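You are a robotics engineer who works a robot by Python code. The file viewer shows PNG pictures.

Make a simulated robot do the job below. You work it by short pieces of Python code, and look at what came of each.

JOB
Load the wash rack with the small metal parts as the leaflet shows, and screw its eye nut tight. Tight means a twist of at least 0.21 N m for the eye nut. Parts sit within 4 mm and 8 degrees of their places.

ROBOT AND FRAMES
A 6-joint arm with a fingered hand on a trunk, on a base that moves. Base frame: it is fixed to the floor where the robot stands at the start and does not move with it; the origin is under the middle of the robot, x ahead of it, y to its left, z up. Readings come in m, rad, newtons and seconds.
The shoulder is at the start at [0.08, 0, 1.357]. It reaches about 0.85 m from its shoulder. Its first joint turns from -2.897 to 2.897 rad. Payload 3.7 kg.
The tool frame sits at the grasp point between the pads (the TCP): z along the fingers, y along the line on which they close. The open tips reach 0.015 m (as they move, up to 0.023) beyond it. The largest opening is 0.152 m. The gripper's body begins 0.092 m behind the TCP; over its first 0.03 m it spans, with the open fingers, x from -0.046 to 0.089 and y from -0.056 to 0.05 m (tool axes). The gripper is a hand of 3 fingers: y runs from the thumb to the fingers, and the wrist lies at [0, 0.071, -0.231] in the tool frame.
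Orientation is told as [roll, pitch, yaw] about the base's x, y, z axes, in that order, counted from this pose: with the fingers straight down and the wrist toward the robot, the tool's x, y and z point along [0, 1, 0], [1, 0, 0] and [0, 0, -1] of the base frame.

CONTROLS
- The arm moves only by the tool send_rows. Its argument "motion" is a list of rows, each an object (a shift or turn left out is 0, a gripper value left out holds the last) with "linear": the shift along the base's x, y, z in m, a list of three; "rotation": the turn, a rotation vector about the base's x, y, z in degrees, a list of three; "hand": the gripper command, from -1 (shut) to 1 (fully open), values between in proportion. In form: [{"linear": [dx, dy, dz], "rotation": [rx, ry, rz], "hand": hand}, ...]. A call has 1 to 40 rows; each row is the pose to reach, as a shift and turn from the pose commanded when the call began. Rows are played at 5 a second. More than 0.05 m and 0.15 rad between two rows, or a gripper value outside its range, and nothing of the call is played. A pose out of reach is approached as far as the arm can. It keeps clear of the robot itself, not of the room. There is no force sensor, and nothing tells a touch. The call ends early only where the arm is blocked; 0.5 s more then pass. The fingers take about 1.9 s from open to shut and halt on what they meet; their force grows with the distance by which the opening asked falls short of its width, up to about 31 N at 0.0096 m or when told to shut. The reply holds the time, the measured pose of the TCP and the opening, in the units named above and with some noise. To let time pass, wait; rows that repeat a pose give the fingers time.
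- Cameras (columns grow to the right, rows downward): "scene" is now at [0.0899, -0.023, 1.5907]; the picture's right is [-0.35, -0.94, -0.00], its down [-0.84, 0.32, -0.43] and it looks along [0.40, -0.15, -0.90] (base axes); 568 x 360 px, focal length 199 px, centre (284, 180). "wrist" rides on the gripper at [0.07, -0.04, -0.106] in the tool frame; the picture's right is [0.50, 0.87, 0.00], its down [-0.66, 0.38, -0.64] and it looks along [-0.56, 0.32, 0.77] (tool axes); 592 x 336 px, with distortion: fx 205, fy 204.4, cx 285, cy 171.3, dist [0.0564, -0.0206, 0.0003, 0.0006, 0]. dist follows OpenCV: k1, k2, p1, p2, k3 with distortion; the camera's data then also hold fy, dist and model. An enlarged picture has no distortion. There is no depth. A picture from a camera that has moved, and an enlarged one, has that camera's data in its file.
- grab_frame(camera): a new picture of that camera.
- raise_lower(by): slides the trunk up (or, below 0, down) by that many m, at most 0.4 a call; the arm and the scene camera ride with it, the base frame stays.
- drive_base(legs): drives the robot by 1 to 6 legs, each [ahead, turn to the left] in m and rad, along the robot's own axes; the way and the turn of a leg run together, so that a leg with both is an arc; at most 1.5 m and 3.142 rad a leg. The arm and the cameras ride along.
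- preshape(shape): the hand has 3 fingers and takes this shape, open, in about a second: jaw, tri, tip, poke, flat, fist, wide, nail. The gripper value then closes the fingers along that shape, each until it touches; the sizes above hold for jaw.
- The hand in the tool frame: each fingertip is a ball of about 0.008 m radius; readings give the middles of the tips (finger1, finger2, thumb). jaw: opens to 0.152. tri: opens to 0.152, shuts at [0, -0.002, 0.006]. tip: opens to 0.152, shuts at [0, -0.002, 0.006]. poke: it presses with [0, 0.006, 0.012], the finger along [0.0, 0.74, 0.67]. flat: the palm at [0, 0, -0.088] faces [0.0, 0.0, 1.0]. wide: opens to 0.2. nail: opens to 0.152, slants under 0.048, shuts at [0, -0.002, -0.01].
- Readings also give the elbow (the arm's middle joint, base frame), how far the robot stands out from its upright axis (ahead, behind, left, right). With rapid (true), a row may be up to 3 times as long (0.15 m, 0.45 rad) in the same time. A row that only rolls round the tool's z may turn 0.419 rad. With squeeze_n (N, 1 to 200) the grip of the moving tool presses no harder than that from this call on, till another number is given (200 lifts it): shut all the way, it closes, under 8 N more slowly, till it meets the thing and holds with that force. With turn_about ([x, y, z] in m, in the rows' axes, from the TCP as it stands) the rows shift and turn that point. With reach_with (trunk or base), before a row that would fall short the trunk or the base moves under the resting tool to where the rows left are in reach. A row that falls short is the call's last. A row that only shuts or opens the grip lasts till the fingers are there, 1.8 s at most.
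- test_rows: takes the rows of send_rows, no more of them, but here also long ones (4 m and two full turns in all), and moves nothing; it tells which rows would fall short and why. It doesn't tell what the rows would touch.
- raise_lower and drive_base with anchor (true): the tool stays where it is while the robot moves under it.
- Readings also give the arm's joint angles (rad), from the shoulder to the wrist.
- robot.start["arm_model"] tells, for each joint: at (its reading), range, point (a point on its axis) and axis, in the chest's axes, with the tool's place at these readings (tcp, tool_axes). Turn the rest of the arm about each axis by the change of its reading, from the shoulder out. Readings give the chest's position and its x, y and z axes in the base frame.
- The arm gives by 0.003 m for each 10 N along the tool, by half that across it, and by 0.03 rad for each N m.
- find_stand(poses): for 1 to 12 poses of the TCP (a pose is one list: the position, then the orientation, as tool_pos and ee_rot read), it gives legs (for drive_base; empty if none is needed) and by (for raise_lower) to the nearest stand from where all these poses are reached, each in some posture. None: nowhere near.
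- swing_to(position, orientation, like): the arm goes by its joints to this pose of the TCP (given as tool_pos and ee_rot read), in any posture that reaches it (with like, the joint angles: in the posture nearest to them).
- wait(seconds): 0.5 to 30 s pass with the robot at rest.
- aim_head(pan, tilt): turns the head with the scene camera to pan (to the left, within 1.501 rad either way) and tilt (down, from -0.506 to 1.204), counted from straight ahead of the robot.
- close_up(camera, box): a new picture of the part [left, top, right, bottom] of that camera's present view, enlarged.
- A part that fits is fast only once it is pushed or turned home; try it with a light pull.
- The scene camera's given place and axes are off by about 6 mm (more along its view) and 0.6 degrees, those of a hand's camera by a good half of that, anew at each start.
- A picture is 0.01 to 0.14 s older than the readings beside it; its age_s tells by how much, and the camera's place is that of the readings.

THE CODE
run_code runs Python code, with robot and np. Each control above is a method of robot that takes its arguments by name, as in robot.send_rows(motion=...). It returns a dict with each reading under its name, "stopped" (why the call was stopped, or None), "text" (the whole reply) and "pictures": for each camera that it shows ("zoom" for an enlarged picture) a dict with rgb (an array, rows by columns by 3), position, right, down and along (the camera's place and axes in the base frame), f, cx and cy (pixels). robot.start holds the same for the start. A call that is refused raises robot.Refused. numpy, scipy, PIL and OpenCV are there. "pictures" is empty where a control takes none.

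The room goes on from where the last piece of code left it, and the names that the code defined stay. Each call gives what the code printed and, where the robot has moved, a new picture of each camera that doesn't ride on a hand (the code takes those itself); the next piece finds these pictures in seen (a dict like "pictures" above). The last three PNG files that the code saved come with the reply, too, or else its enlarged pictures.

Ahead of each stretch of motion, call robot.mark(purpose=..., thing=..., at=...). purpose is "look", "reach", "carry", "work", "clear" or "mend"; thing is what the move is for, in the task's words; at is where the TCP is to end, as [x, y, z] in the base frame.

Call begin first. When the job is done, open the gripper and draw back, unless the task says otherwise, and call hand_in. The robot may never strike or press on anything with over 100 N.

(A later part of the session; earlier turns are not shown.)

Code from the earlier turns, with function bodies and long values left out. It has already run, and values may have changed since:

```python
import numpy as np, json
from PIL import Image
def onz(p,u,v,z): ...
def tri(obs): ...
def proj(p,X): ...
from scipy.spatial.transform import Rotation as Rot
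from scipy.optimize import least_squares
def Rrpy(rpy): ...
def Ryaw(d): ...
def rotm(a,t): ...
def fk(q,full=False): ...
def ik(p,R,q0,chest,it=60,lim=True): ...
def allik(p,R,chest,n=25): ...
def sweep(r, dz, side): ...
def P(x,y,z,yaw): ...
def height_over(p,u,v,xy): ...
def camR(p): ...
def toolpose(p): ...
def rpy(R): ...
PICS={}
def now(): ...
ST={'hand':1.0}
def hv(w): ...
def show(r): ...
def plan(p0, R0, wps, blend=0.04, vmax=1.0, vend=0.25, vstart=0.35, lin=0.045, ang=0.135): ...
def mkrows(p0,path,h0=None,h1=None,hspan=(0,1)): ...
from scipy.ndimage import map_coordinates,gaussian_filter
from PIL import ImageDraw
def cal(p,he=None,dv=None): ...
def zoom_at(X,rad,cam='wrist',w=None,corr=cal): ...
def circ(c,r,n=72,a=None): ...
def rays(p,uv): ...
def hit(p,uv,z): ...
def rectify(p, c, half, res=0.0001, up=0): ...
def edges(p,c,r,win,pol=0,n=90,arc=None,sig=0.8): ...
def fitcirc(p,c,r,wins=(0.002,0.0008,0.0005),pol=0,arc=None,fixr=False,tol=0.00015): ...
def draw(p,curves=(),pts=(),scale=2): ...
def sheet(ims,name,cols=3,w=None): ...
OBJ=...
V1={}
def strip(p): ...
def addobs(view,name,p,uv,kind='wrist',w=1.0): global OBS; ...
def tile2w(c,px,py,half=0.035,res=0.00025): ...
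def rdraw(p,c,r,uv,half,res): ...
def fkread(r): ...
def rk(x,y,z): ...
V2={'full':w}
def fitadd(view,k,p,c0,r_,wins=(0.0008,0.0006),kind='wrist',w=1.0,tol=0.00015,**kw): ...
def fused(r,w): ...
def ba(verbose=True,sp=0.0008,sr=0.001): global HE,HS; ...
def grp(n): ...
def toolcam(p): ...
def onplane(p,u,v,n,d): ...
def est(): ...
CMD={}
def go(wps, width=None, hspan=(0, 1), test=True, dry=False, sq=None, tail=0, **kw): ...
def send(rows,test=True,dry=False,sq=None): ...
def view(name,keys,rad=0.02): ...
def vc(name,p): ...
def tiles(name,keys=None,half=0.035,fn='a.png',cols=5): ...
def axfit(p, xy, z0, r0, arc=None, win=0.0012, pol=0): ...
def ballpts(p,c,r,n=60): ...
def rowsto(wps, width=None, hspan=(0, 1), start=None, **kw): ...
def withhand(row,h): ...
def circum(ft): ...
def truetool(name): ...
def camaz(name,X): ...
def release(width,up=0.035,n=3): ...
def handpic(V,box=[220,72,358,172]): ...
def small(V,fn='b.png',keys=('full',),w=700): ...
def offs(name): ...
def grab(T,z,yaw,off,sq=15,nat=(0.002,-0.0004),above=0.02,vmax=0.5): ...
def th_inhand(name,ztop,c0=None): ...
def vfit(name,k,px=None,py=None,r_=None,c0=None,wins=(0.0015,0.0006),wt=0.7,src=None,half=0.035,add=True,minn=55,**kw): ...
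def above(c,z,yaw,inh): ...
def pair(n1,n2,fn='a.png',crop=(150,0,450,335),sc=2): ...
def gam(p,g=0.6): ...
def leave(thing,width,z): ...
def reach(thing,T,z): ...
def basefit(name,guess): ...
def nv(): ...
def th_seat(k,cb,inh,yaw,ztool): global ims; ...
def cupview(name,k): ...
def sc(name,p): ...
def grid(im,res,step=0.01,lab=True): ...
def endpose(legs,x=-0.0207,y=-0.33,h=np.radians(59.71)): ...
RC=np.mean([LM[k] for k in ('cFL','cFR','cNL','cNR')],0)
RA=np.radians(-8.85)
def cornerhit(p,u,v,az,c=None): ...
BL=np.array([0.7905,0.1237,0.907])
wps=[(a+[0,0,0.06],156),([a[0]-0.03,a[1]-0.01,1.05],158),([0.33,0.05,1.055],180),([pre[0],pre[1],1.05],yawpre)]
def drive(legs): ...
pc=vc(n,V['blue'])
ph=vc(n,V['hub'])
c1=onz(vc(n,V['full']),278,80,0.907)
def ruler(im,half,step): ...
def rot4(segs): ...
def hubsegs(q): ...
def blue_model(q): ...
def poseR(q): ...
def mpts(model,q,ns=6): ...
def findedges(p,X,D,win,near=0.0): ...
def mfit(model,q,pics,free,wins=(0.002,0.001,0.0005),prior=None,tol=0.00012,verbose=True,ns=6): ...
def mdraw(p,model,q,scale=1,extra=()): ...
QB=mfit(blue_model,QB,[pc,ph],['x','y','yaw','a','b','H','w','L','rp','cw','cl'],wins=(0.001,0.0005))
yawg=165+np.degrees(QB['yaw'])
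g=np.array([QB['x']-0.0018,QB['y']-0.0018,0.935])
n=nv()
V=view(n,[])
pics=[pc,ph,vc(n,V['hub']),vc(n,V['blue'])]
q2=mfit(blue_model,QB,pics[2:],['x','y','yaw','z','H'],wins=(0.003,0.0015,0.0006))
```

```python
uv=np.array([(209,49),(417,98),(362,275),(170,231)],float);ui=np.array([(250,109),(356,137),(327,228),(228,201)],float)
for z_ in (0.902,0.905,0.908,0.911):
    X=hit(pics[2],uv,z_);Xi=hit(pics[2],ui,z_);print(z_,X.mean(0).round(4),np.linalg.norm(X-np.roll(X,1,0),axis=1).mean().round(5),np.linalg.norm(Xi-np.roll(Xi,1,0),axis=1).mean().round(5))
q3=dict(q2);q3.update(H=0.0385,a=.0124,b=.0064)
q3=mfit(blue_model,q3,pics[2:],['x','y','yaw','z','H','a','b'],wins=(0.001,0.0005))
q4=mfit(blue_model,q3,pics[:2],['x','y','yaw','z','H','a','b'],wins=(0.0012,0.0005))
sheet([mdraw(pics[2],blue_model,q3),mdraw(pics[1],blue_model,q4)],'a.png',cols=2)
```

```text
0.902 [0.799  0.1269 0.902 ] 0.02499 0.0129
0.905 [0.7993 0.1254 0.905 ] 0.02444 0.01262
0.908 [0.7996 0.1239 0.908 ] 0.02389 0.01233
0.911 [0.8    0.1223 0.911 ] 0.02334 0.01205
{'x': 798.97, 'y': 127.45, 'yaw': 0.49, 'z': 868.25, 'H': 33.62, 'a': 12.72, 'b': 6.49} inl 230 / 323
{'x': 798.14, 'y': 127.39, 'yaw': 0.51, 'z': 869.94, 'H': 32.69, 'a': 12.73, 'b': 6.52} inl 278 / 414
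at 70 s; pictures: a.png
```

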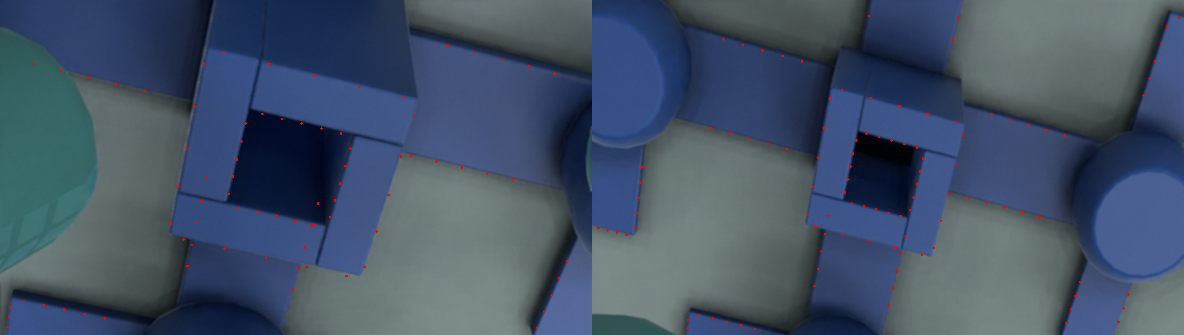

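```python
QB=dict(q3);QB.update(a=.0126,b=.0065)
CMD['p']=CMD['p']+np.array([-0.00185,-0.00055,0])
def drive(legs):
    def bp(r):
        C=np.array(r['chest axes']).T;c=np.array(r['chest position']);return c-C[:,2]*c[2],np.arctan2(C[1,0],C[0,0])
    c0,h0=bp(ST['last']);r=robot.drive_base(legs=legs);ST['last']=r;c1,h1=bp(r)
    Q=Rot.from_euler('z',h1-h0).as_matrix();z=CMD['p'][2];CMD['p']=c1+Q@(CMD['p']-c0);CMD['p'][2]=z;CMD['R']=Q@CMD['R']
    p,R=est();print('t',r['time_s'],'stopped',r['stopped'],'base',c1.round(4),round(np.degrees(h1),2),'cmd',CMD['p'].round(4),rpy(CMD['R']).round(2),'est',p.round(4),rpy(R).round(2))
    if r['stopped']:print(r['text'])
    return r
g=np.array([0.7972+0.0005,0.1256,0.9008])
rows=rowsto([(g+[0,0,0.02],yawg),(g,yawg)],blend=0.01,vmax=0.35,vend=0.12,width=0.046,hspan=(0,0.6))
rows.append(withhand(rows[-1],-1));r=send(rows,sq=15);print(r['fingertips'])
def spiderview(model,q,half=0.09,fn='a.png',free=('x','y','yaw','z'),wins=(0.003,0.0015,0.0006),prior=None):
    n=nv();V=view(n,[]);V['hub']=zoom_at([q['x'],q['y'],q['z']+q['H']],0.02,w=V['full']);V['all']=zoom_at([q['x'],q['y'],q['z']],half,w=V['full'])
    pics=[vc(n,V['hub']),vc(n,V['all'])]
    q2=mfit(model,q,pics,list(free),wins=wins,prior=prior)
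    sheet([mdraw(p,model,q2) for p in pics],fn,cols=2);print(n);return n,q2
def q2tool(q,name):
    p,R=truetool(name);return R.T@(np.array([q['x'],q['y'],q['z']])-p),R.T@poseR(q)
def tool2q(q,inh,p,R):
    q=dict(q);X=p+R@inh[0];e=Rot.from_matrix(R@inh[1]);Rm=e.as_matrix()
    yaw=np.arctan2(Rm[1,0],Rm[0,0]);t=Rot.from_matrix(Rm@Rot.from_euler('z',-yaw).as_matrix()).as_rotvec()
    q.update(x=X[0],y=X[1],z=X[2],yaw=yaw,rx=t[0],ry=t[1]);return q
QB.update(rx=0,ry=0)
n,q5=spiderview(blue_model,QB,free=('x','y','yaw','z','rx','ry'));INB=q2tool(q5,n);print(INB[0])
```

```text
t 72.5 rows 4 stopped None | tcp [0.7963 0.1258 0.9013] rpy [7.0000e-02 1.3000e-01 1.6514e+02] | off mm [-1.4  0.2  0.5] | w 0.0282 chest 1.4199
    3 readings - cmd: [-0.8 -0.4  0.8] [-2.1  0.5  0.3] [-1.4  0.5  0.5]
[[0.0179, 0.0095, 0.0055], [-0.0185, 0.0111, 0.0058], [0.0001, -0.0213, 0.006]]
{'x': 798.24, 'y': 127.59, 'yaw': 0.43, 'z': 867.02, 'rx': 0.06, 'ry': -0.01} inl 224 / 321
V29
[-0.00228019 -0.00134436  0.03431713]
at 72 s; pictures: scene, a.png
```

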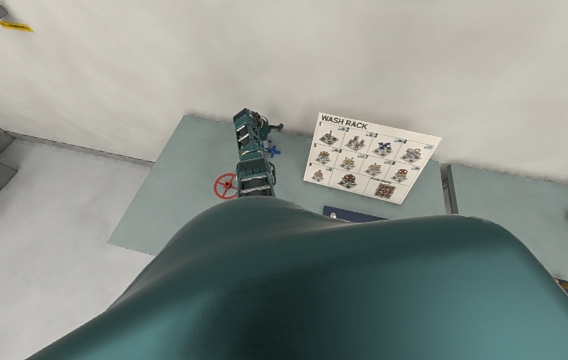

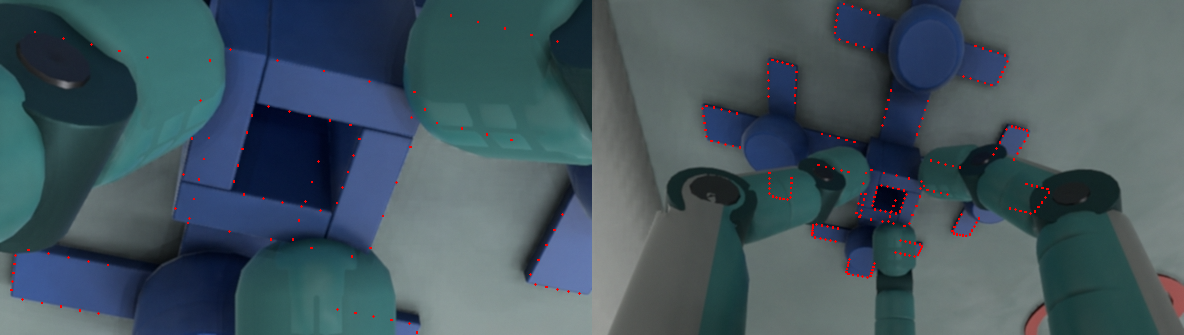

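```python
p1=vc('V26',PICS['V26']['yel']);p2=vc('V2',PICS['V2']['yel'])
sheet([ruler(rectify(p1,[0.352,0.209,0.872],0.08,0.16/600),0.08,0.01),ruler(rectify(p2,[0.352,0.209,0.872],0.08,0.16/600),0.08,0.01)],'a.png',cols=2)
```

```text
Traceback (most recent call last):
  File "code58", line 2, in <module>
    p1=vc('V26',PICS['V26']['yel']);p2=vc('V2',PICS['V2']['yel'])
                                               ~~~~^^^^^^
KeyError: 'V2'
at 72 s; pictures: none, as the robot has not moved
```

```python
PICS['V2']=V2;PICS['V1']=V1
p1=vc('V26',PICS['V26']['yel']);p2=vc('V2',PICS['V2']['yel'])
sheet([ruler(rectify(p1,[0.352,0.209,0.872],0.08,0.16/600),0.08,0.01),ruler(rectify(p2,[0.352,0.209,0.872],0.08,0.16/600),0.08,0.01)],'a.png',cols=2)
```

```text
at 72 s; pictures: a.png
```

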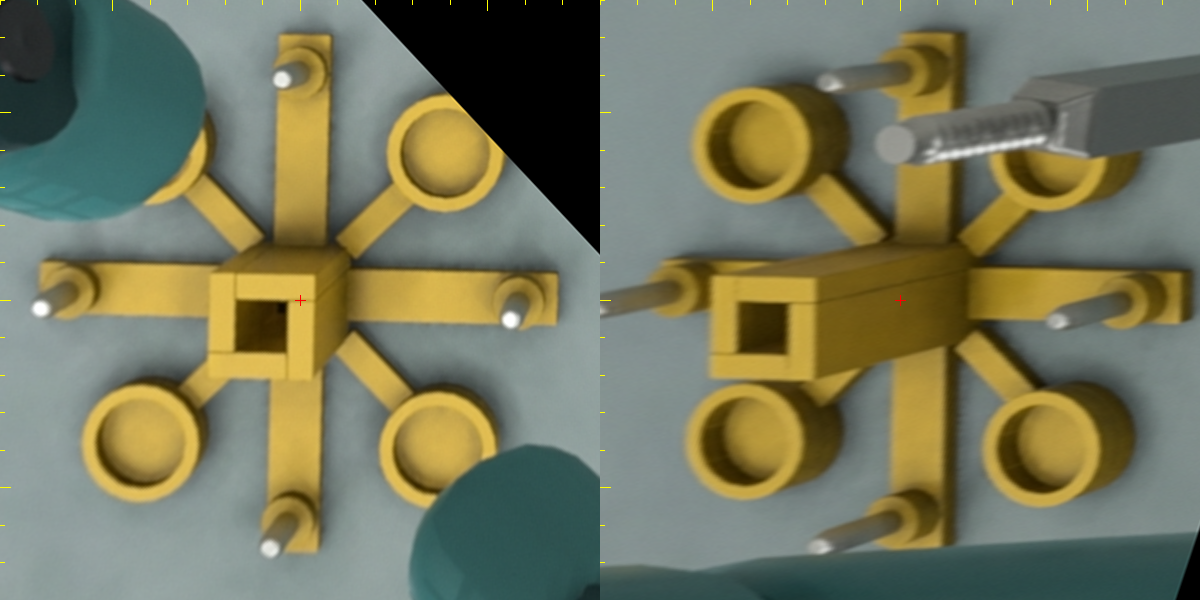

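```python
for k in ('a','b','H','t','w','L','rp','cw','cl'): QB[k]*=1.019
q=dict(q5);q.update({k:QB[k] for k in ('a','b','H','t','w','L','rp','cw','cl')});q['z']-=0.0025;q['y']+=0.0013
pics=[vc(n,PICS[n]['hub']),vc(n,PICS[n]['all'])]
q5=mfit(blue_model,q,pics,['x','y','yaw','z','rx','ry'],wins=(0.001,0.0005));INB=q2tool(q5,n);print(INB[0],{k:round(QB[k],4) for k in QB})
robot.mark(purpose='carry',thing='blue spider',at=[0.432,-0.0315,0.966])
a=CMD['p'].copy()
r=go([([a[0]-0.004,a[1],1.07],yawg)],vstart=0.2,vend=0.3)
print(r['fingertips'])
if r['gripper_width']>0.022:
    r=drive([[-0.31,0.489]])
    p,R=est();n,q6=spiderview(blue_model,tool2q(q5,INB,p,R),free=('x','y','yaw','z','rx','ry'));INB2=q2tool(q6,n);print(INB2[0])
    small(PICS[n],'b.png',w=592)
```

```text
{'x': 797.9, 'y': 128.92, 'yaw': 0.43, 'z': 864.41, 'rx': 0.06, 'ry': -0.01} inl 224 / 319
[-0.00348346 -0.00067244  0.03692145] {'x': np.float64(0.799), 'y': np.float64(0.1274), 'z': np.float64(0.8682), 'yaw': np.float64(0.0085), 'a': 0.0128, 'b': 0.0066, 'H': np.float64(0.0343), 't': 0.0031, 'w': np.float64(0.0088), 'L': np.float64(0.092), 'rp': np.float64(0.0561), 'cw': np.float64(0.0059), 'cl': np.float64(0.0358), 'rx': 0, 'ry': 0}
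t 74.4 rows 7 stopped None | tcp [0.7909 0.1252 1.0708] rpy [7.0000e-02 1.8000e-01 1.6511e+02] | off mm [-2.8 -0.4  0.8] | w 0.0002 chest 1.4199
    3 readings - cmd: [-3.2 -1.7  0.9] [-2.7  0.3  0.6] [-2.5  0.1  0.8]
[[0.0066, 0.0038, 0.0058], [-0.0062, 0.0041, 0.0056], [0.0004, -0.0063, 0.0063]]
at 74 s; pictures: scene
```

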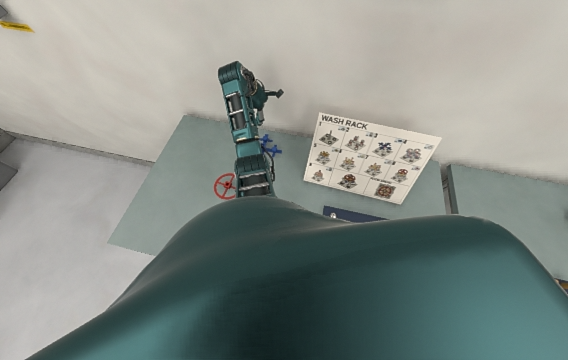

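```python
n,q6=spiderview(blue_model,q5,free=('x','y','yaw','z'),wins=(0.004,0.002,0.0008),half=0.11)
small(PICS[n],'b.png',w=700)
```

```text
{'x': 802.07, 'y': 124.22, 'yaw': 1.88, 'z': 863.74} inl 286 / 407
V30
at 74 s; pictures: a.png, b.png
```

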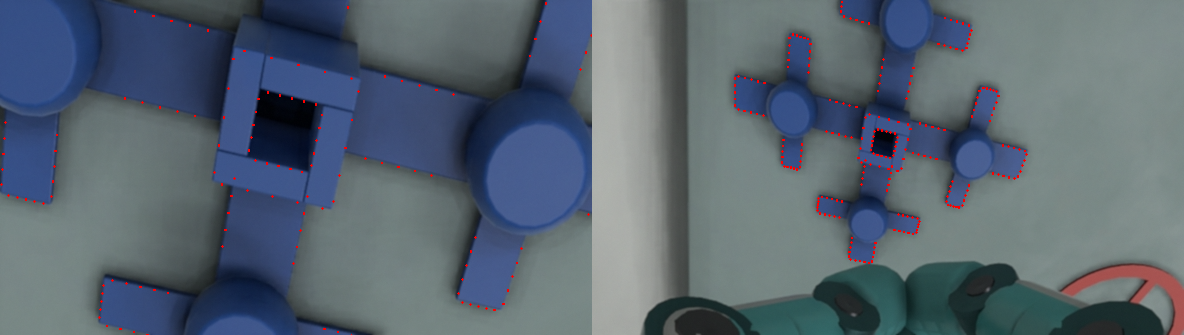

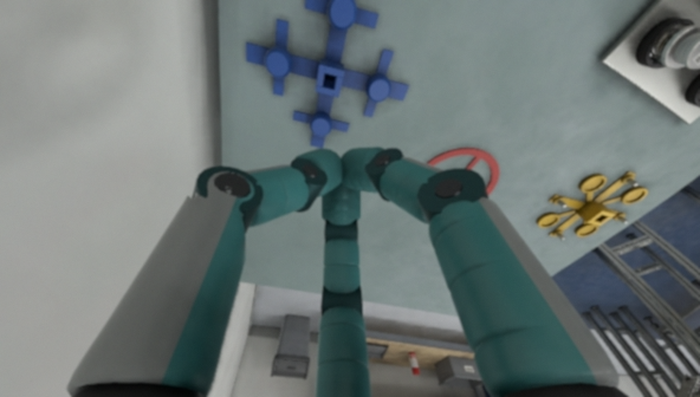

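```python
ph=vc(n,PICS[n]['hub']);pg=np.array([q6['x'],q6['y'],0])+poseR(q6)@[-q6['rp'],0,0]
print('peg top',axfit(ph,pg,0.885,0.011,win=0.001),'peg base',axfit(ph,pg,0.876,0.0145,win=0.001))
yawg=180+np.degrees(q6['yaw'])
robot.mark(purpose='mend',thing='blue spider',at=[float(q6['x']-0.003),float(q6['y']),0.8915])
g=np.array([q6['x']-0.003+0.0014,q6['y']-0.0002,0.925])
r=go([(g+[0,0,0.03],yawg),(g,yawg)],blend=0.02,vend=0.12,width=0.044,hspan=(0,0.7))
n,q7=spiderview(blue_model,q6,free=('x','y','yaw','z'),wins=(0.002,0.001,0.0005));print(truetool(n)[0],r['fingertips'])
```

```text
peg top (np.float64(0.8830845489252692), np.float64(0.010792517474930857), 63) peg base (np.float64(0.8732322681629919), np.float64(0.014724487595731821), 48)
t 76.2 rows 7 stopped None | tcp [0.8007 0.1249 0.9246] rpy [ 2.400e-01  1.500e-01 -1.783e+02] | off mm [ 0.2  0.9 -0.4] | w 0.0447 chest 1.4199
    3 readings - cmd: [-0.   0.4  0.6] [ 0.5  1.5 -0.9] [ 0.2  0.7 -1. ]
{'x': 801.97, 'y': 124.48, 'yaw': 2.09, 'z': 864.75} inl 236 / 335
V31
[0.80069609 0.12489605 0.92456583] [[0.0261, 0.0154, 0.0064], [-0.0256, 0.015, 0.0055], [0.0003, -0.0303, 0.006]]
at 76 s; pictures: scene, a.png
```

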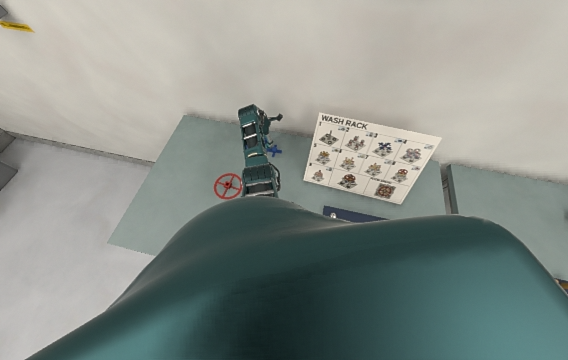

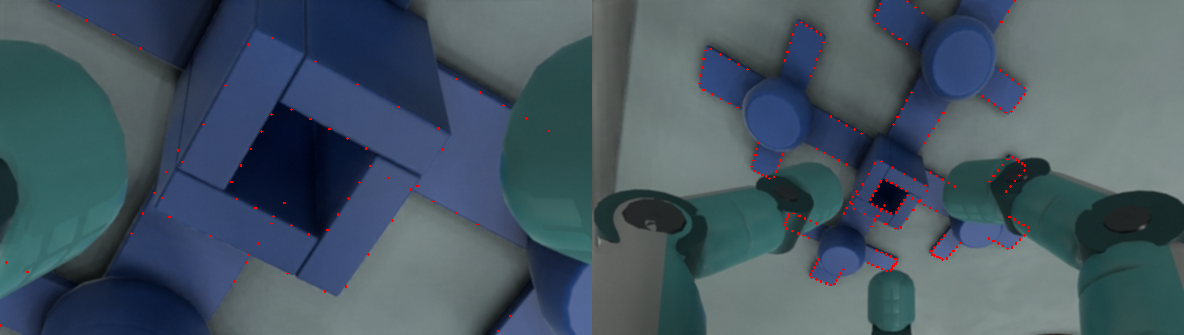

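```python
g=np.array([0.7993,0.124,0.8912])
rows=rowsto([(g+[0,0,0.02],yawg),(g,yawg)],blend=0.01,vmax=0.3,vend=0.12)
rows.append(withhand(rows[-1],-1));r=send(rows,sq=15);print(r['fingertips'])
n,q8=spiderview(blue_model,q7,free=('x','y','yaw','z','rx','ry'),wins=(0.002,0.001,0.0005),fn='b.png');INB=q2tool(q8,n);print(INB[0])
robot.mark(purpose='carry',thing='blue spider',at=[0.432,-0.0315,0.957])
r=send(rowsto([(g+[0,0,0.015],yawg)],vmax=0.15,vstart=0.1,vend=0.15));print(r['fingertips'])
p,R=est();n,q9=spiderview(blue_model,tool2q(q8,INB,p,R),free=('x','y','yaw','z','rx','ry'));INB=q2tool(q9,n);print(INB[0])
```

```text
t 78.6 rows 5 stopped None | tcp [0.7985 0.1241 0.8909] rpy [ 2.600e-01  1.700e-01 -1.783e+02] | off mm [-0.8  0.1 -0.3] | w 0.0288 chest 1.42
    3 readings - cmd: [ 0.1 -0.1  0.3] [-1.5  1.  -0.9] [-0.9 -0.6 -0.3]
[[0.0187, 0.0107, 0.0056], [-0.019, 0.0102, 0.0051], [-0.0001, -0.0233, 0.0063]]
{'x': 802.01, 'y': 124.12, 'yaw': 2.06, 'z': 864.86, 'rx': 0.13, 'ry': 0.06} inl 207 / 311
V32
[-1.84109090e-05 -3.40029019e-03  2.60588884e-02]
t 79.7 rows 3 stopped None | tcp [0.7989 0.1241 0.9066] rpy [ 2.4000e-01  1.6000e-01 -1.7828e+02] | off mm [-0.4  0.1  0.4] | w 0.0293 chest 1.42
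    3 readings - cmd: [-0.1 -0.5  0.7] [-0.7  0.8  0.1] [-0.4 -0.1  0.3]
[[0.0187, 0.0107, 0.0056], [-0.0185, 0.0096, 0.0053], [-0.0001, -0.021, 0.0049]]
{'x': 801.31, 'y': 124.39, 'yaw': 2.86, 'z': 880.99, 'rx': 0.79, 'ry': 0.33} inl 187 / 317
V33
[-0.00035948 -0.00233802  0.02556961]
at 80 s; pictures: scene, b.png, a.png
```

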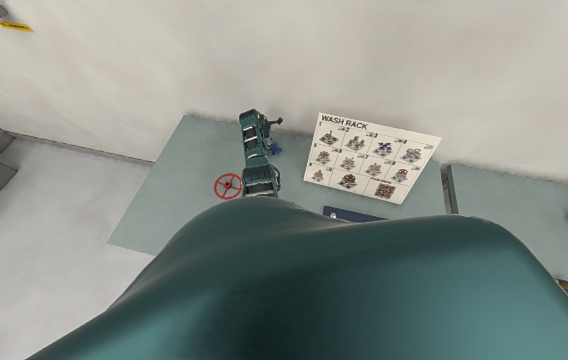

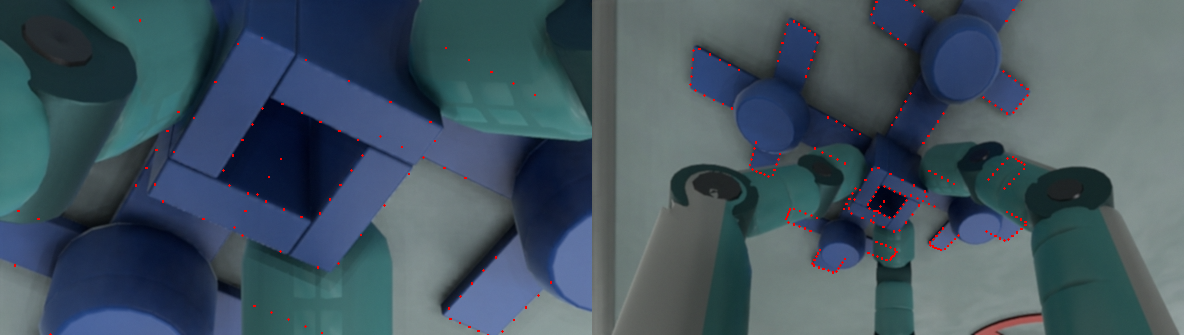

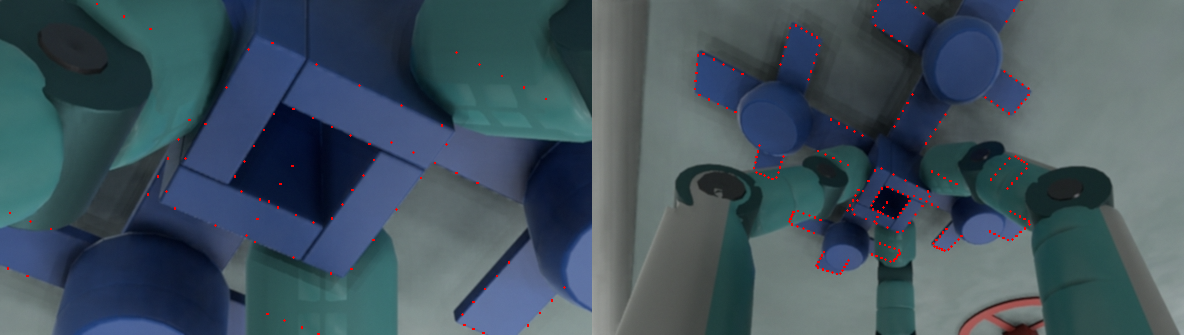

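```python
r=send(rowsto([(g+[0,0,0.04],yawg)],vmax=0.15,vstart=0.12,vend=0.15));print(r['fingertips'])
p,R=est();n,q9=spiderview(blue_model,tool2q(q9,INB,p,R),free=('x','y','yaw','z','rx','ry'),wins=(0.002,0.001,0.0005));INB=q2tool(q9,n);print(INB[0])
```

```text
t 81.1 rows 4 stopped None | tcp [0.7982 0.1244 0.9314] rpy [ 2.4000e-01  1.5000e-01 -1.7831e+02] | off mm [-1.1  0.4  0.2] | w 0.0288 chest 1.42
    3 readings - cmd: [-1.6  0.8  0.8] [-1.1  0.6 -0.4] [-0.5 -0.2  0.2]
[[0.018, 0.0111, 0.0064], [-0.0173, 0.0108, 0.0051], [-0.0005, -0.0189, 0.0045]]
{'x': 799.09, 'y': 124.61, 'yaw': 1.97, 'z': 906.34, 'rx': 0.33, 'ry': -2.96} inl 187 / 308
V34
[-0.00029632 -0.00080466  0.02507453]
at 81 s; pictures: scene, a.png
```

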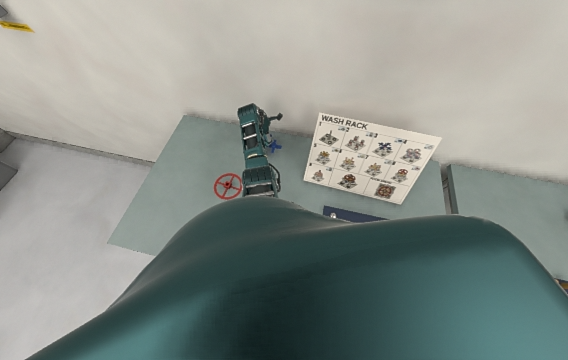

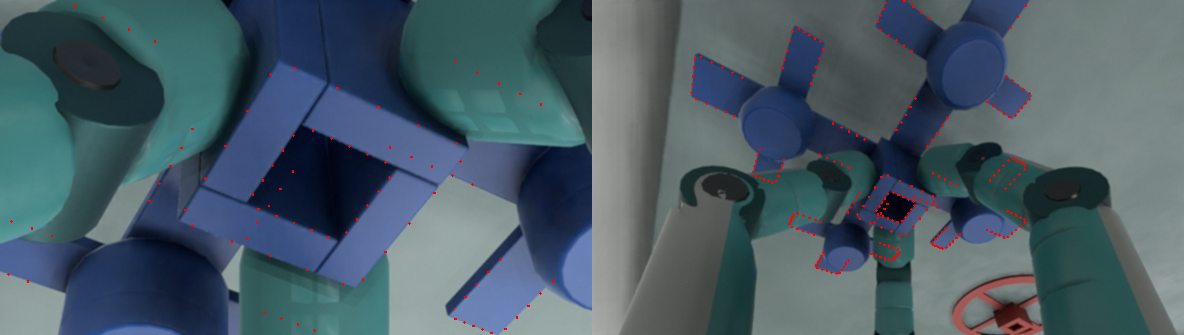

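```python
def track(model,q,inh,fn='a.png',half=0.09,wins=(0.003,0.0015,0.0006)):
    p,R=est();n,q2=spiderview(model,tool2q(q,inh,p,R),free=('x','y','yaw','z','rx','ry'),wins=wins,fn=fn,half=half);inh2=q2tool(q2,n)
    gp=inh2[0]+inh2[1]@[0,0,q2['H']-0.012]
    print('  in tool: bottom',(inh2[0]*1000).round(2),'grip level',(gp*1000).round(2),'axis',(inh2[1][:,2]).round(3),'t',ST['last']['time_s']);return n,q2,inh2
r=send(rowsto([(g+[0,0,0.06],yawg)],vmax=0.15,vstart=0.12,vend=0.15),sq=4);print(r['fingertips'])
print((INB[0]+INB[1]@[0,0,q9['H']-0.012])*1000)
n,q9,INB=track(blue_model,q9,INB)
```

```text
t 82.4 rows 4 stopped None | tcp [0.7981 0.1249 0.9509] rpy [ 2.0000e-01  1.7000e-01 -1.7826e+02] | off mm [-1.2  0.9 -0.3] | w 0.0283 chest 1.42
    3 readings - cmd: [-1.   0.2  0.4] [-1.2  1.9 -0.7] [-1.5  0.7 -0.7]
[[0.017, 0.0092, 0.006], [-0.0211, 0.0125, 0.0067], [0.0, -0.0223, 0.0062]]
[-0.1067726   0.29048808  2.8475027 ]
{'x': 797.99, 'y': 125.43, 'yaw': 0.36, 'z': 927.9, 'rx': 3.45, 'ry': -4.2} inl 57 / 165
V35
  in tool: bottom [-0.59  0.12 22.97] grip level [0.78 1.72 0.82] axis [ 0.061  0.072 -0.996] t 82.4
at 82 s; pictures: scene, a.png
```

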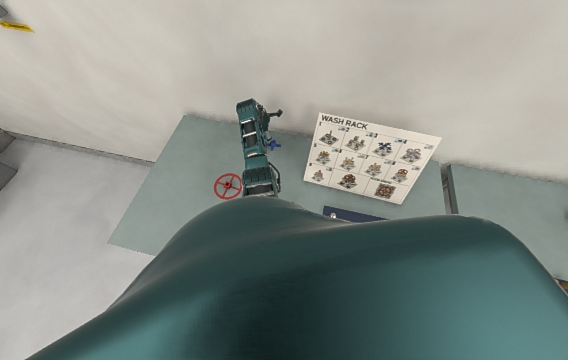

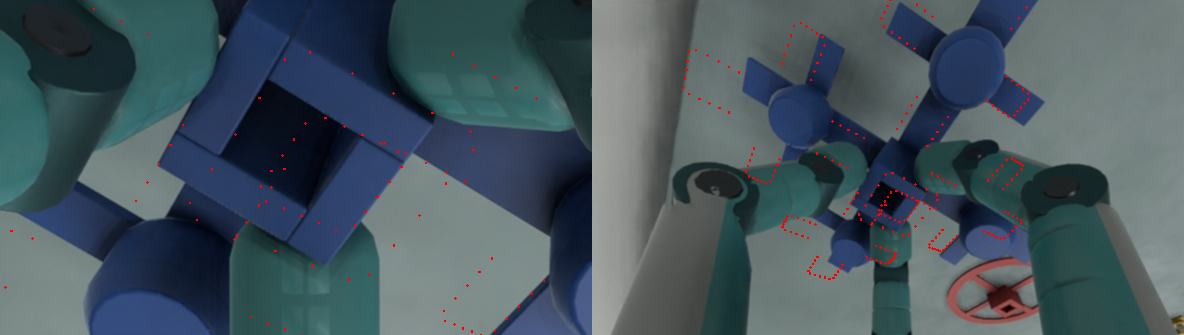

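```python
pics=[vc(n,PICS[n]['hub']),vc(n,PICS[n]['all'])]
def pnp(q,obs):
    free=['x','y','z','yaw','rx','ry']
    def res(x):
        qq=dict(q);qq.update(zip(free,x));R=poseR(qq);o=np.array(x[:3])
        return np.concatenate([(proj(p,o+R@np.array(X))[0]-uv)*w for p,X,uv,w in obs])
    s=least_squares(res,[q[k] for k in free],x_scale=[1e-3]*3+[.02]*3);q=dict(q);q.update(zip(free,s.x));print('pnp res',np.abs(s.fun).max().round(1));return q
b,H,t,L,w_,rp,cw,cl=[q9[k] for k in ('b','H','t','L','w','rp','cw','cl')]
obs=[(pics[0],(b,-b,H),(271,80),.3),(pics[0],(-b,-b,H),(358,137),.3),(pics[0],(-b,b,H),(309,209),.3),(pics[0],(b,b,H),(222,160),.3),
(pics[1],(L,-w_,t),(749-592,58),1),(pics[1],(L,w_,t),(743-592,90),1),(pics[1],(rp+cw,-cl,t),(826-592,36),1),(pics[1],(rp-cw,-cl,t),(844-592,48),1),(pics[1],(-cl,-rp-cw,t),(1043-592,103),1),(pics[1],(-cl,-rp+cw,t),(1030-592,124),1),(pics[1],(cl,-rp-cw,t),(899-592,2),1),(pics[1],(cl,-rp+cw,t),(887-592,30),1)]
q10=pnp(q9,obs);q10=mfit(blue_model,q10,pics,['x','y','yaw','z','rx','ry'],wins=(0.001,0.0005))
sheet([mdraw(p,blue_model,q10) for p in pics],'a.png',cols=2)
I=q2tool(q10,n);print((I[0]+I[1]@[0,0,H-0.012])*1000,I[1][:,2]);print(r['text'])
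```

```text
pnp res 4.7
{'x': 790.76, 'y': 125.8, 'yaw': 3.57, 'z': 921.51, 'rx': -1.81, 'ry': 14.37} inl 207 / 311
[-1.66528806  1.74932374  7.81058984] [-0.02060864 -0.25179621 -0.96756083]
time_s: 82.4
tool_pos: [0.7981, 0.1259, 0.9505]
ee_rot: [0.005, 0.002, -3.111]
gripper_width: 0.0283
shape: jaw
fingertips: [[0.017, 0.0092, 0.006], [-0.0211, 0.0125, 0.0067], [0.0, -0.0223, 0.0062]]
joint angles: [0.159, 0.674, 0.0, 1.052, -0.267, -1.073, -2.731]
elbow: [0.4864, 0.0227, 1.1752]
joints allow a turn about the tool's z of: [0.873, -0.175]
trunk travel left (down, up): [-0.78, 0.06]
robot x, y, heading: [0.1909, -0.1098, 0.55]
stands out: [0.703, 0.268, 0.304, 0.304]
chest position: [0.1924, -0.1119, 1.42]
chest axes: [[0.8515, 0.5244, -0.0003], [-0.5244, 0.8515, 0.0001], [0.0003, 0.0001, 1.0]]
head pan, tilt: [-0.363, 1.122]
at 82 s; pictures: a.png
```

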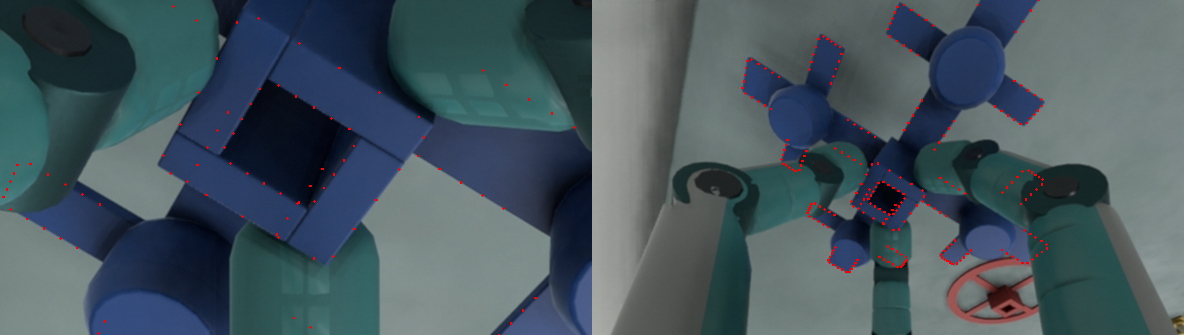

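```python
robot.mark(purpose='mend',thing='blue spider',at=[0.799,0.124,0.8955])
g=np.array([0.7993,0.124,0.8955])
rows=rowsto([(g+[0,0,0.024],yawg),(g,yawg)],blend=0.005,vmax=0.25,vstart=0.2,vend=0.08)
r=send(rows,sq=10);print(r['fingertips'])
qq=dict(q10);qq.update(x=0.795,y=0.1255,z=0.865,rx=0,ry=0)
n,q11=spiderview(blue_model,qq,free=('x','y','yaw','z','rx','ry'),wins=(0.004,0.002,0.001,0.0005))
```

```text
t 84.1 rows 6 stopped None | tcp [0.7978 0.1237 0.895 ] rpy [   0.31    0.24 -178.3 ] | off mm [-1.5 -0.3 -0.5] | w 0.0287 chest 1.42
    3 readings - cmd: [-1.8 -0.  -0.4] [-1.5  0.2 -0.9] [-1.2 -1.1 -0.4]
[[0.0179, 0.0102, 0.0056], [-0.02, 0.0111, 0.0056], [0.0004, -0.0193, 0.005]]
{'x': 796.15, 'y': 124.87, 'yaw': 3.04, 'z': 867.01, 'rx': -0.03, 'ry': 1.63} inl 210 / 307
V36
at 84 s; pictures: scene, a.png
```

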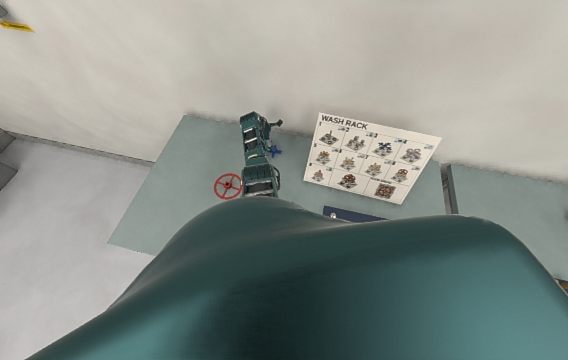

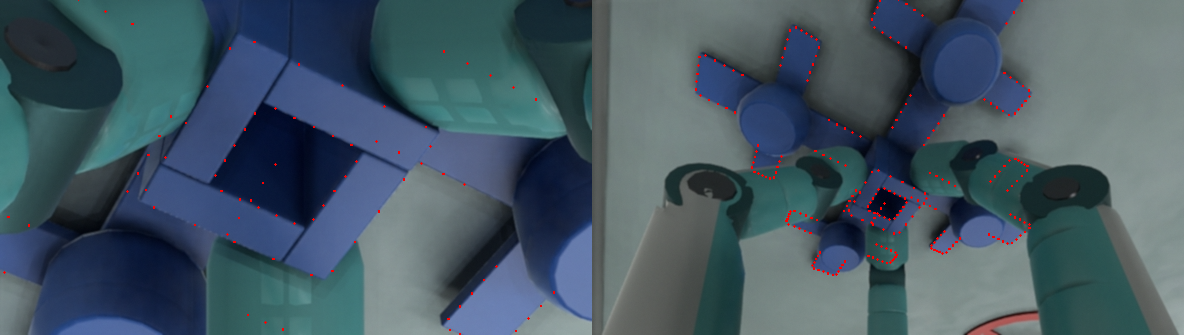

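```python
g=CMD['p']+[0,0,-0.0024]
rows=rowsto([(g,yawg)],vmax=0.1);rows.append(withhand(rows[-1],hv(0.037)))
r=send(rows);print(r['fingertips'])
qq=dict(q11);qq.update(z=0.8647,rx=0,ry=0)
n,q12=spiderview(blue_model,qq,free=('x','y','yaw','z'),wins=(0.003,0.001,0.0005),fn='b.png')
p,R=truetool(n);yawg=180+np.degrees(q12['yaw'])
tgt=np.array([q12['x'],q12['y'],0.8925])-Ryaw(yawg)@[0,0.0095,0];print(tgt,p)
g=tgt-np.array([-0.0008,0,-0.0002])
rows=rowsto([(g,yawg)],vmax=0.12,vstart=0.1,vend=0.08);rows.append(withhand(rows[-1],-1))
r=send(rows,sq=15);print(r['fingertips'])
n,q13=spiderview(blue_model,q12,free=('x','y','yaw','z','rx','ry'),wins=(0.003,0.001,0.0005));INB=q2tool(q13,n);print(INB[0])
```

```text
t 85.5 rows 2 stopped None | tcp [0.7983 0.1236 0.8934] rpy [   0.28    0.21 -178.31] | off mm [-1.  -0.4  0.3] | w 0.0375 chest 1.42
    3 readings - cmd: [-1.1 -1.1  0.9] [-1.1  0.5 -0.4] [-0.7 -0.6  0.5]
[[0.0219, 0.0131, 0.0059], [-0.0239, 0.0144, 0.0059], [0.0002, -0.0244, 0.005]]
{'x': 797.27, 'y': 124.98, 'yaw': 2.93, 'z': 864.95} inl 239 / 313
V37
[0.80675947 0.12546898 0.8925    ] [0.79833036 0.12361646 0.89341828]
t 88.7 rows 4 stopped None | tcp [0.8063 0.126  0.8926] rpy [ 2.5000e-01  6.0000e-02 -1.7724e+02] | off mm [-1.3  0.5 -0.1] | w 0.0181 chest 1.42
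    3 readings - cmd: [-0.   0.7  0.3] [-1.9  1.  -0.5] [-1.9 -0.1 -0. ]
[[0.0178, 0.0097, 0.0055], [-0.0194, 0.0106, 0.0053], [-0.0003, -0.0076, 0.0038]]
{'x': 795.43, 'y': 125.9, 'yaw': 2.83, 'z': 865.32, 'rx': 0.19, 'ry': -0.55} inl 227 / 325
V38
[-0.00054143  0.01088133  0.02729575]
at 89 s; pictures: scene, b.png, a.png
```

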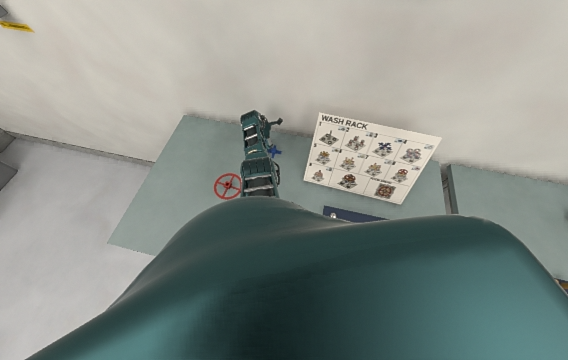

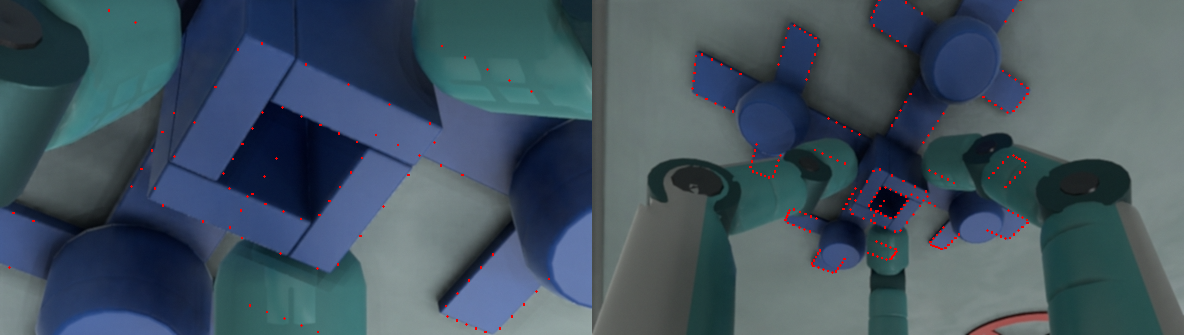

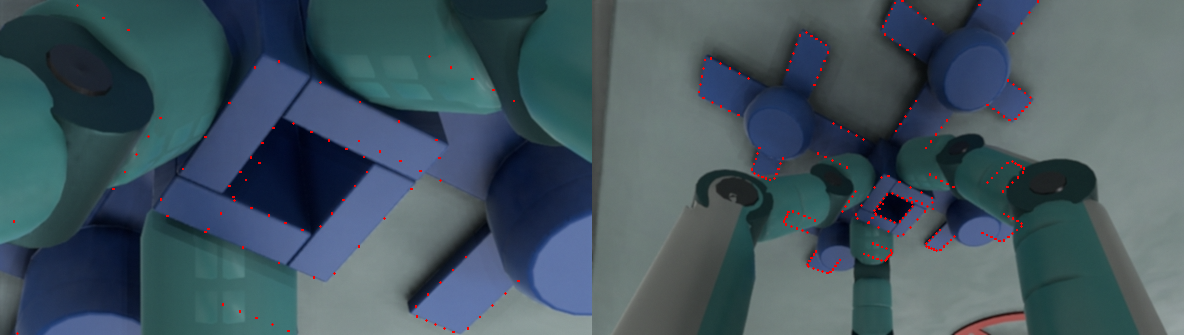

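```python
robot.mark(purpose='carry',thing='blue spider',at=[0.442,-0.035,0.957])
g=CMD['p'].copy()
r=send(rowsto([(g+[0,0,0.04],yawg)],vmax=0.2,vstart=0.1,vend=0.15));print(r['fingertips'])
n,q14,INB=track(blue_model,q13,INB)
```

```text
t 90.4 rows 6 stopped None | tcp [0.8062 0.1253 0.9329] rpy [ 2.7000e-01  1.4000e-01 -1.7725e+02] | off mm [-1.4 -0.1  0.2] | w 0.0185 chest 1.42
    3 readings - cmd: [-1.2 -0.4  0.5] [-1.1  0.2 -0.2] [-1.9 -0.3  0.2]
[[0.0178, 0.0097, 0.0055], [-0.0194, 0.0106, 0.0053], [0.0005, -0.007, 0.004]]
{'x': 796.27, 'y': 125.09, 'yaw': 2.91, 'z': 905.59, 'rx': 0.01, 'ry': -3.6} inl 209 / 319
V39
  in tool: bottom [-0.37  9.98 27.24] grip level [-0.32 11.33  5.02] axis [ 0.002  0.06  -0.998] t 90.4
at 90 s; pictures: scene, a.png
```

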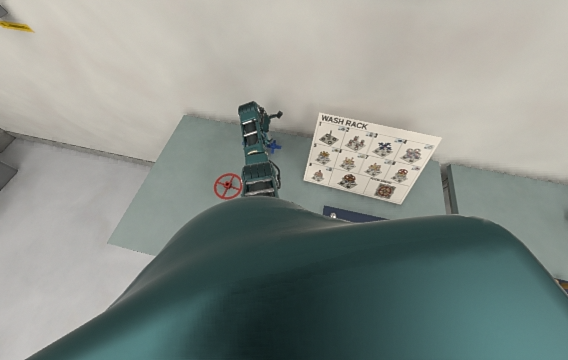

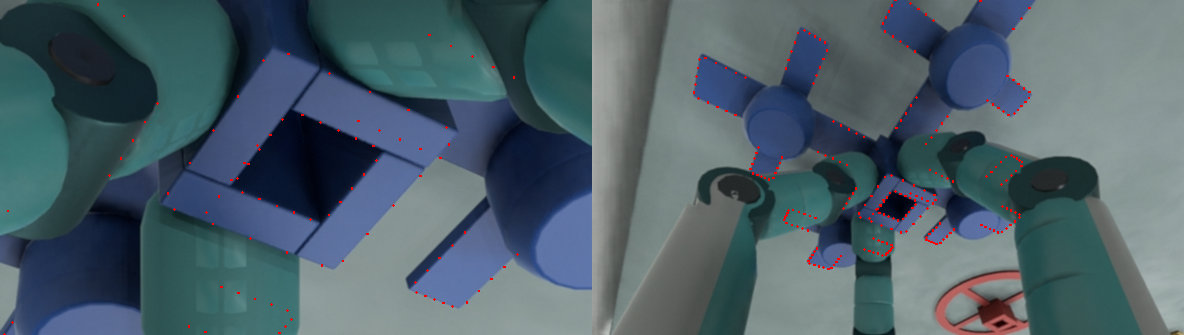

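```python
g=CMD['p'].copy()
r=send(rowsto([([g[0]-0.01,g[1]-0.003,1.06],yawg)],vmax=0.6,vstart=0.2,vend=0.2));print(r['fingertips'])
n,q14,INB=track(blue_model,q14,INB)
```

```text
t 92.4 rows 7 stopped None | tcp [0.797  0.1221 1.0599] rpy [   0.27    0.22 -177.25] | off mm [-0.5 -0.4 -0.1] | w 0.0179 chest 1.42
    3 readings - cmd: [-0.6 -0.9 -0.5] [-0.9  0.5 -0.4] [-0.1 -0.7  0.6]
[[0.0178, 0.0097, 0.0055], [-0.0194, 0.0106, 0.0053], [0.0001, -0.0082, 0.0035]]
{'x': 786.82, 'y': 121.97, 'yaw': 2.89, 'z': 1032.52, 'rx': 0.32, 'ry': -2.7} inl 200 / 332
V40
  in tool: bottom [-0.49 10.33 27.35] grip level [-0.31 11.3   5.12] axis [ 0.008  0.044 -0.999] t 92.4
at 92 s; pictures: scene, a.png
```

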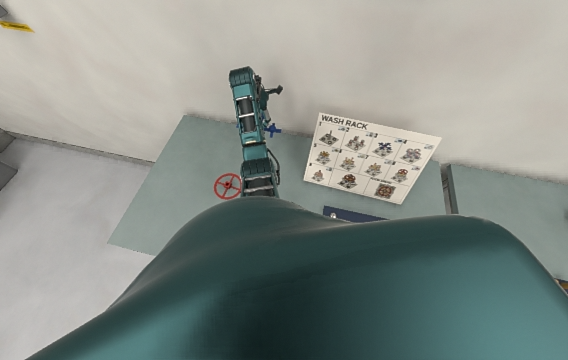

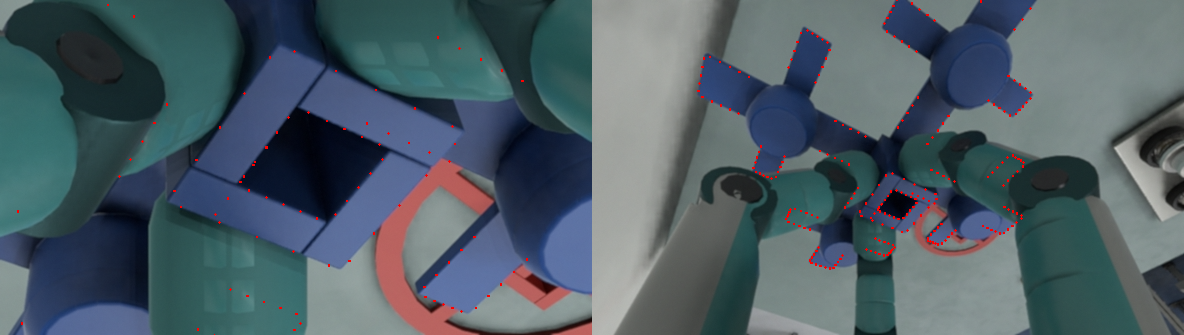

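```python
r=drive([[-0.31,0.489]]);print(r['fingertips'])
n,q15,INB=track(blue_model,q14,INB)
def toolfor(inh,X,yaw):
    Rs=Rot.from_euler('z',yaw).as_matrix();R=Rs@inh[1].T;return np.array(X)-R@inh[0],R
pT,RT=toolfor(INB,[RC[0],RC[1],1.032],RA);print(pT,rpy(RT))
go([(pT+[-0.006,0.03,0.006],RT),(pT,RT)],dry=True)
```

```text
t 95.2 stopped None base [-0.0254 -0.3315  0.    ] 59.04 cmd [0.4043 0.1555 1.06  ] [   0.      0.   -149.65] est [0.4043 0.155  1.0596] [   0.27    0.18 -149.79]
[[0.0178, 0.0097, 0.0055], [-0.0194, 0.0106, 0.0053], [-0.0007, -0.008, 0.005]]
{'x': 394.91, 'y': 149.97, 'yaw': 30.37, 'z': 1032.08, 'rx': 0.76, 'ry': -1.29} inl 196 / 322
V41
  in tool: bottom [-0.51 10.7  27.44] grip level [-0.4  11.22  5.19] axis [ 0.005  0.023 -1.   ] t 95.2
[ 0.44306807 -0.03368086  1.0591884 ] [  0.27872895  -1.323169   170.98293305]
8 rows; TEST: every row is in reach
fingertips at the last pose, as now bent (base frame): [[0.43, -0.051, 1.053], [0.435, -0.014, 1.053], [0.451, -0.036, 1.053]]
at 95 s; pictures: scene, a.png
```

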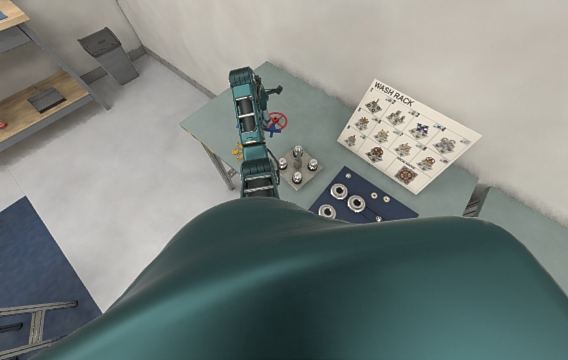

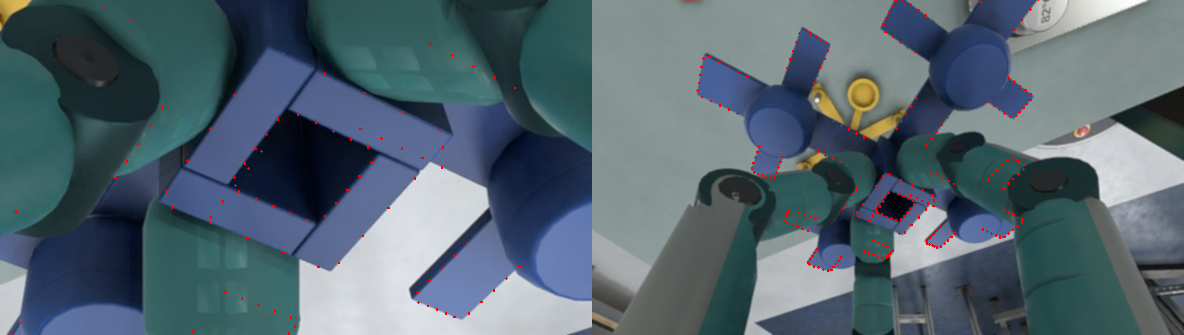

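```python
ypl=171.05;Rp=Ryaw(ypl);h=np.array([RC[0],RC[1],1.031])-Rp@np.array([-0.0005,0.011,0.0274])
r=go([(h+[-0.006,0.03,0.008],ypl+3),(h,ypl)],blend=0.02,vend=0.08,vmax=0.8)
n,q16,INB=track(blue_model,q15,INB)
V=PICS[n];Image.fromarray(V['full']['rgb']).resize((1184,672),Image.LANCZOS).save('b.png')
def rack_model(q):
    P_=q['P'];s=[((P_,-P_*.97,0),(P_,-P_*.5,0)),((P_,-P_*.45,0),(P_,0,0)),((P_,0.003,0),(P_,P_*.45,0)),((P_,P_*.5,0),(P_,P_*.97,0))]
    return rot4(s)
QR=dict(x=RC[0],y=RC[1],z=0.8755,yaw=RA,P=0.085)
pl=[vc(k,PICS[k]['full']) for k in ('V5','V9','V10','V11')]
X=onz(pl[0],459/2,209/2,0.8755);print(np.linalg.norm((X-RC)[:2])/np.sqrt(2))
QR['P']=np.linalg.norm((X-RC)[:2])/np.sqrt(2)
pl=[vc('V5',PICS['V5'][k]) for k in ('hand','cNL','cNR')]+[vc('V11',PICS['V11'][k]) for k in ('hand','cNR')]+[vc('V24',PICS['V24']['hand']),vc('V2',V2['cNL'])]
QR=mfit(rack_model,QR,pl,['P','z'],wins=(0.001,0.0005),ns=12);mfit(rack_model,QR,pl,['P','z','x','y','yaw'],wins=(0.0005,),ns=12);
```

```text
t 97.5 rows 9 stopped None | tcp [ 0.4441 -0.0347  1.0572] rpy [  0.28   0.31 170.99] | off mm [ 1.4 -1.  -1.2] | w 0.0173 chest 1.4204
    3 readings - cmd: [ 1.8 -1.6 -1.2] [ 1.9 -1.5 -1.5] [ 0.5  0.1 -1. ]
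{'x': 433.54, 'y': -32.68, 'yaw': -8.81, 'z': 1029.65, 'rx': -0.25, 'ry': -1.06} inl 202 / 321
V42
  in tool: bottom [-0.48 10.93 27.47] grip level [-0.4  11.23  5.22] axis [ 0.003  0.014 -1.   ] t 97.5
0.08324017906187317
{'P': 83.81, 'z': 874.87} inl 130 / 206
{'P': 83.79, 'z': 874.78, 'x': 431.9, 'y': -31.35, 'yaw': -8.73} inl 152 / 204
at 97 s; pictures: scene, a.png, b.png
```

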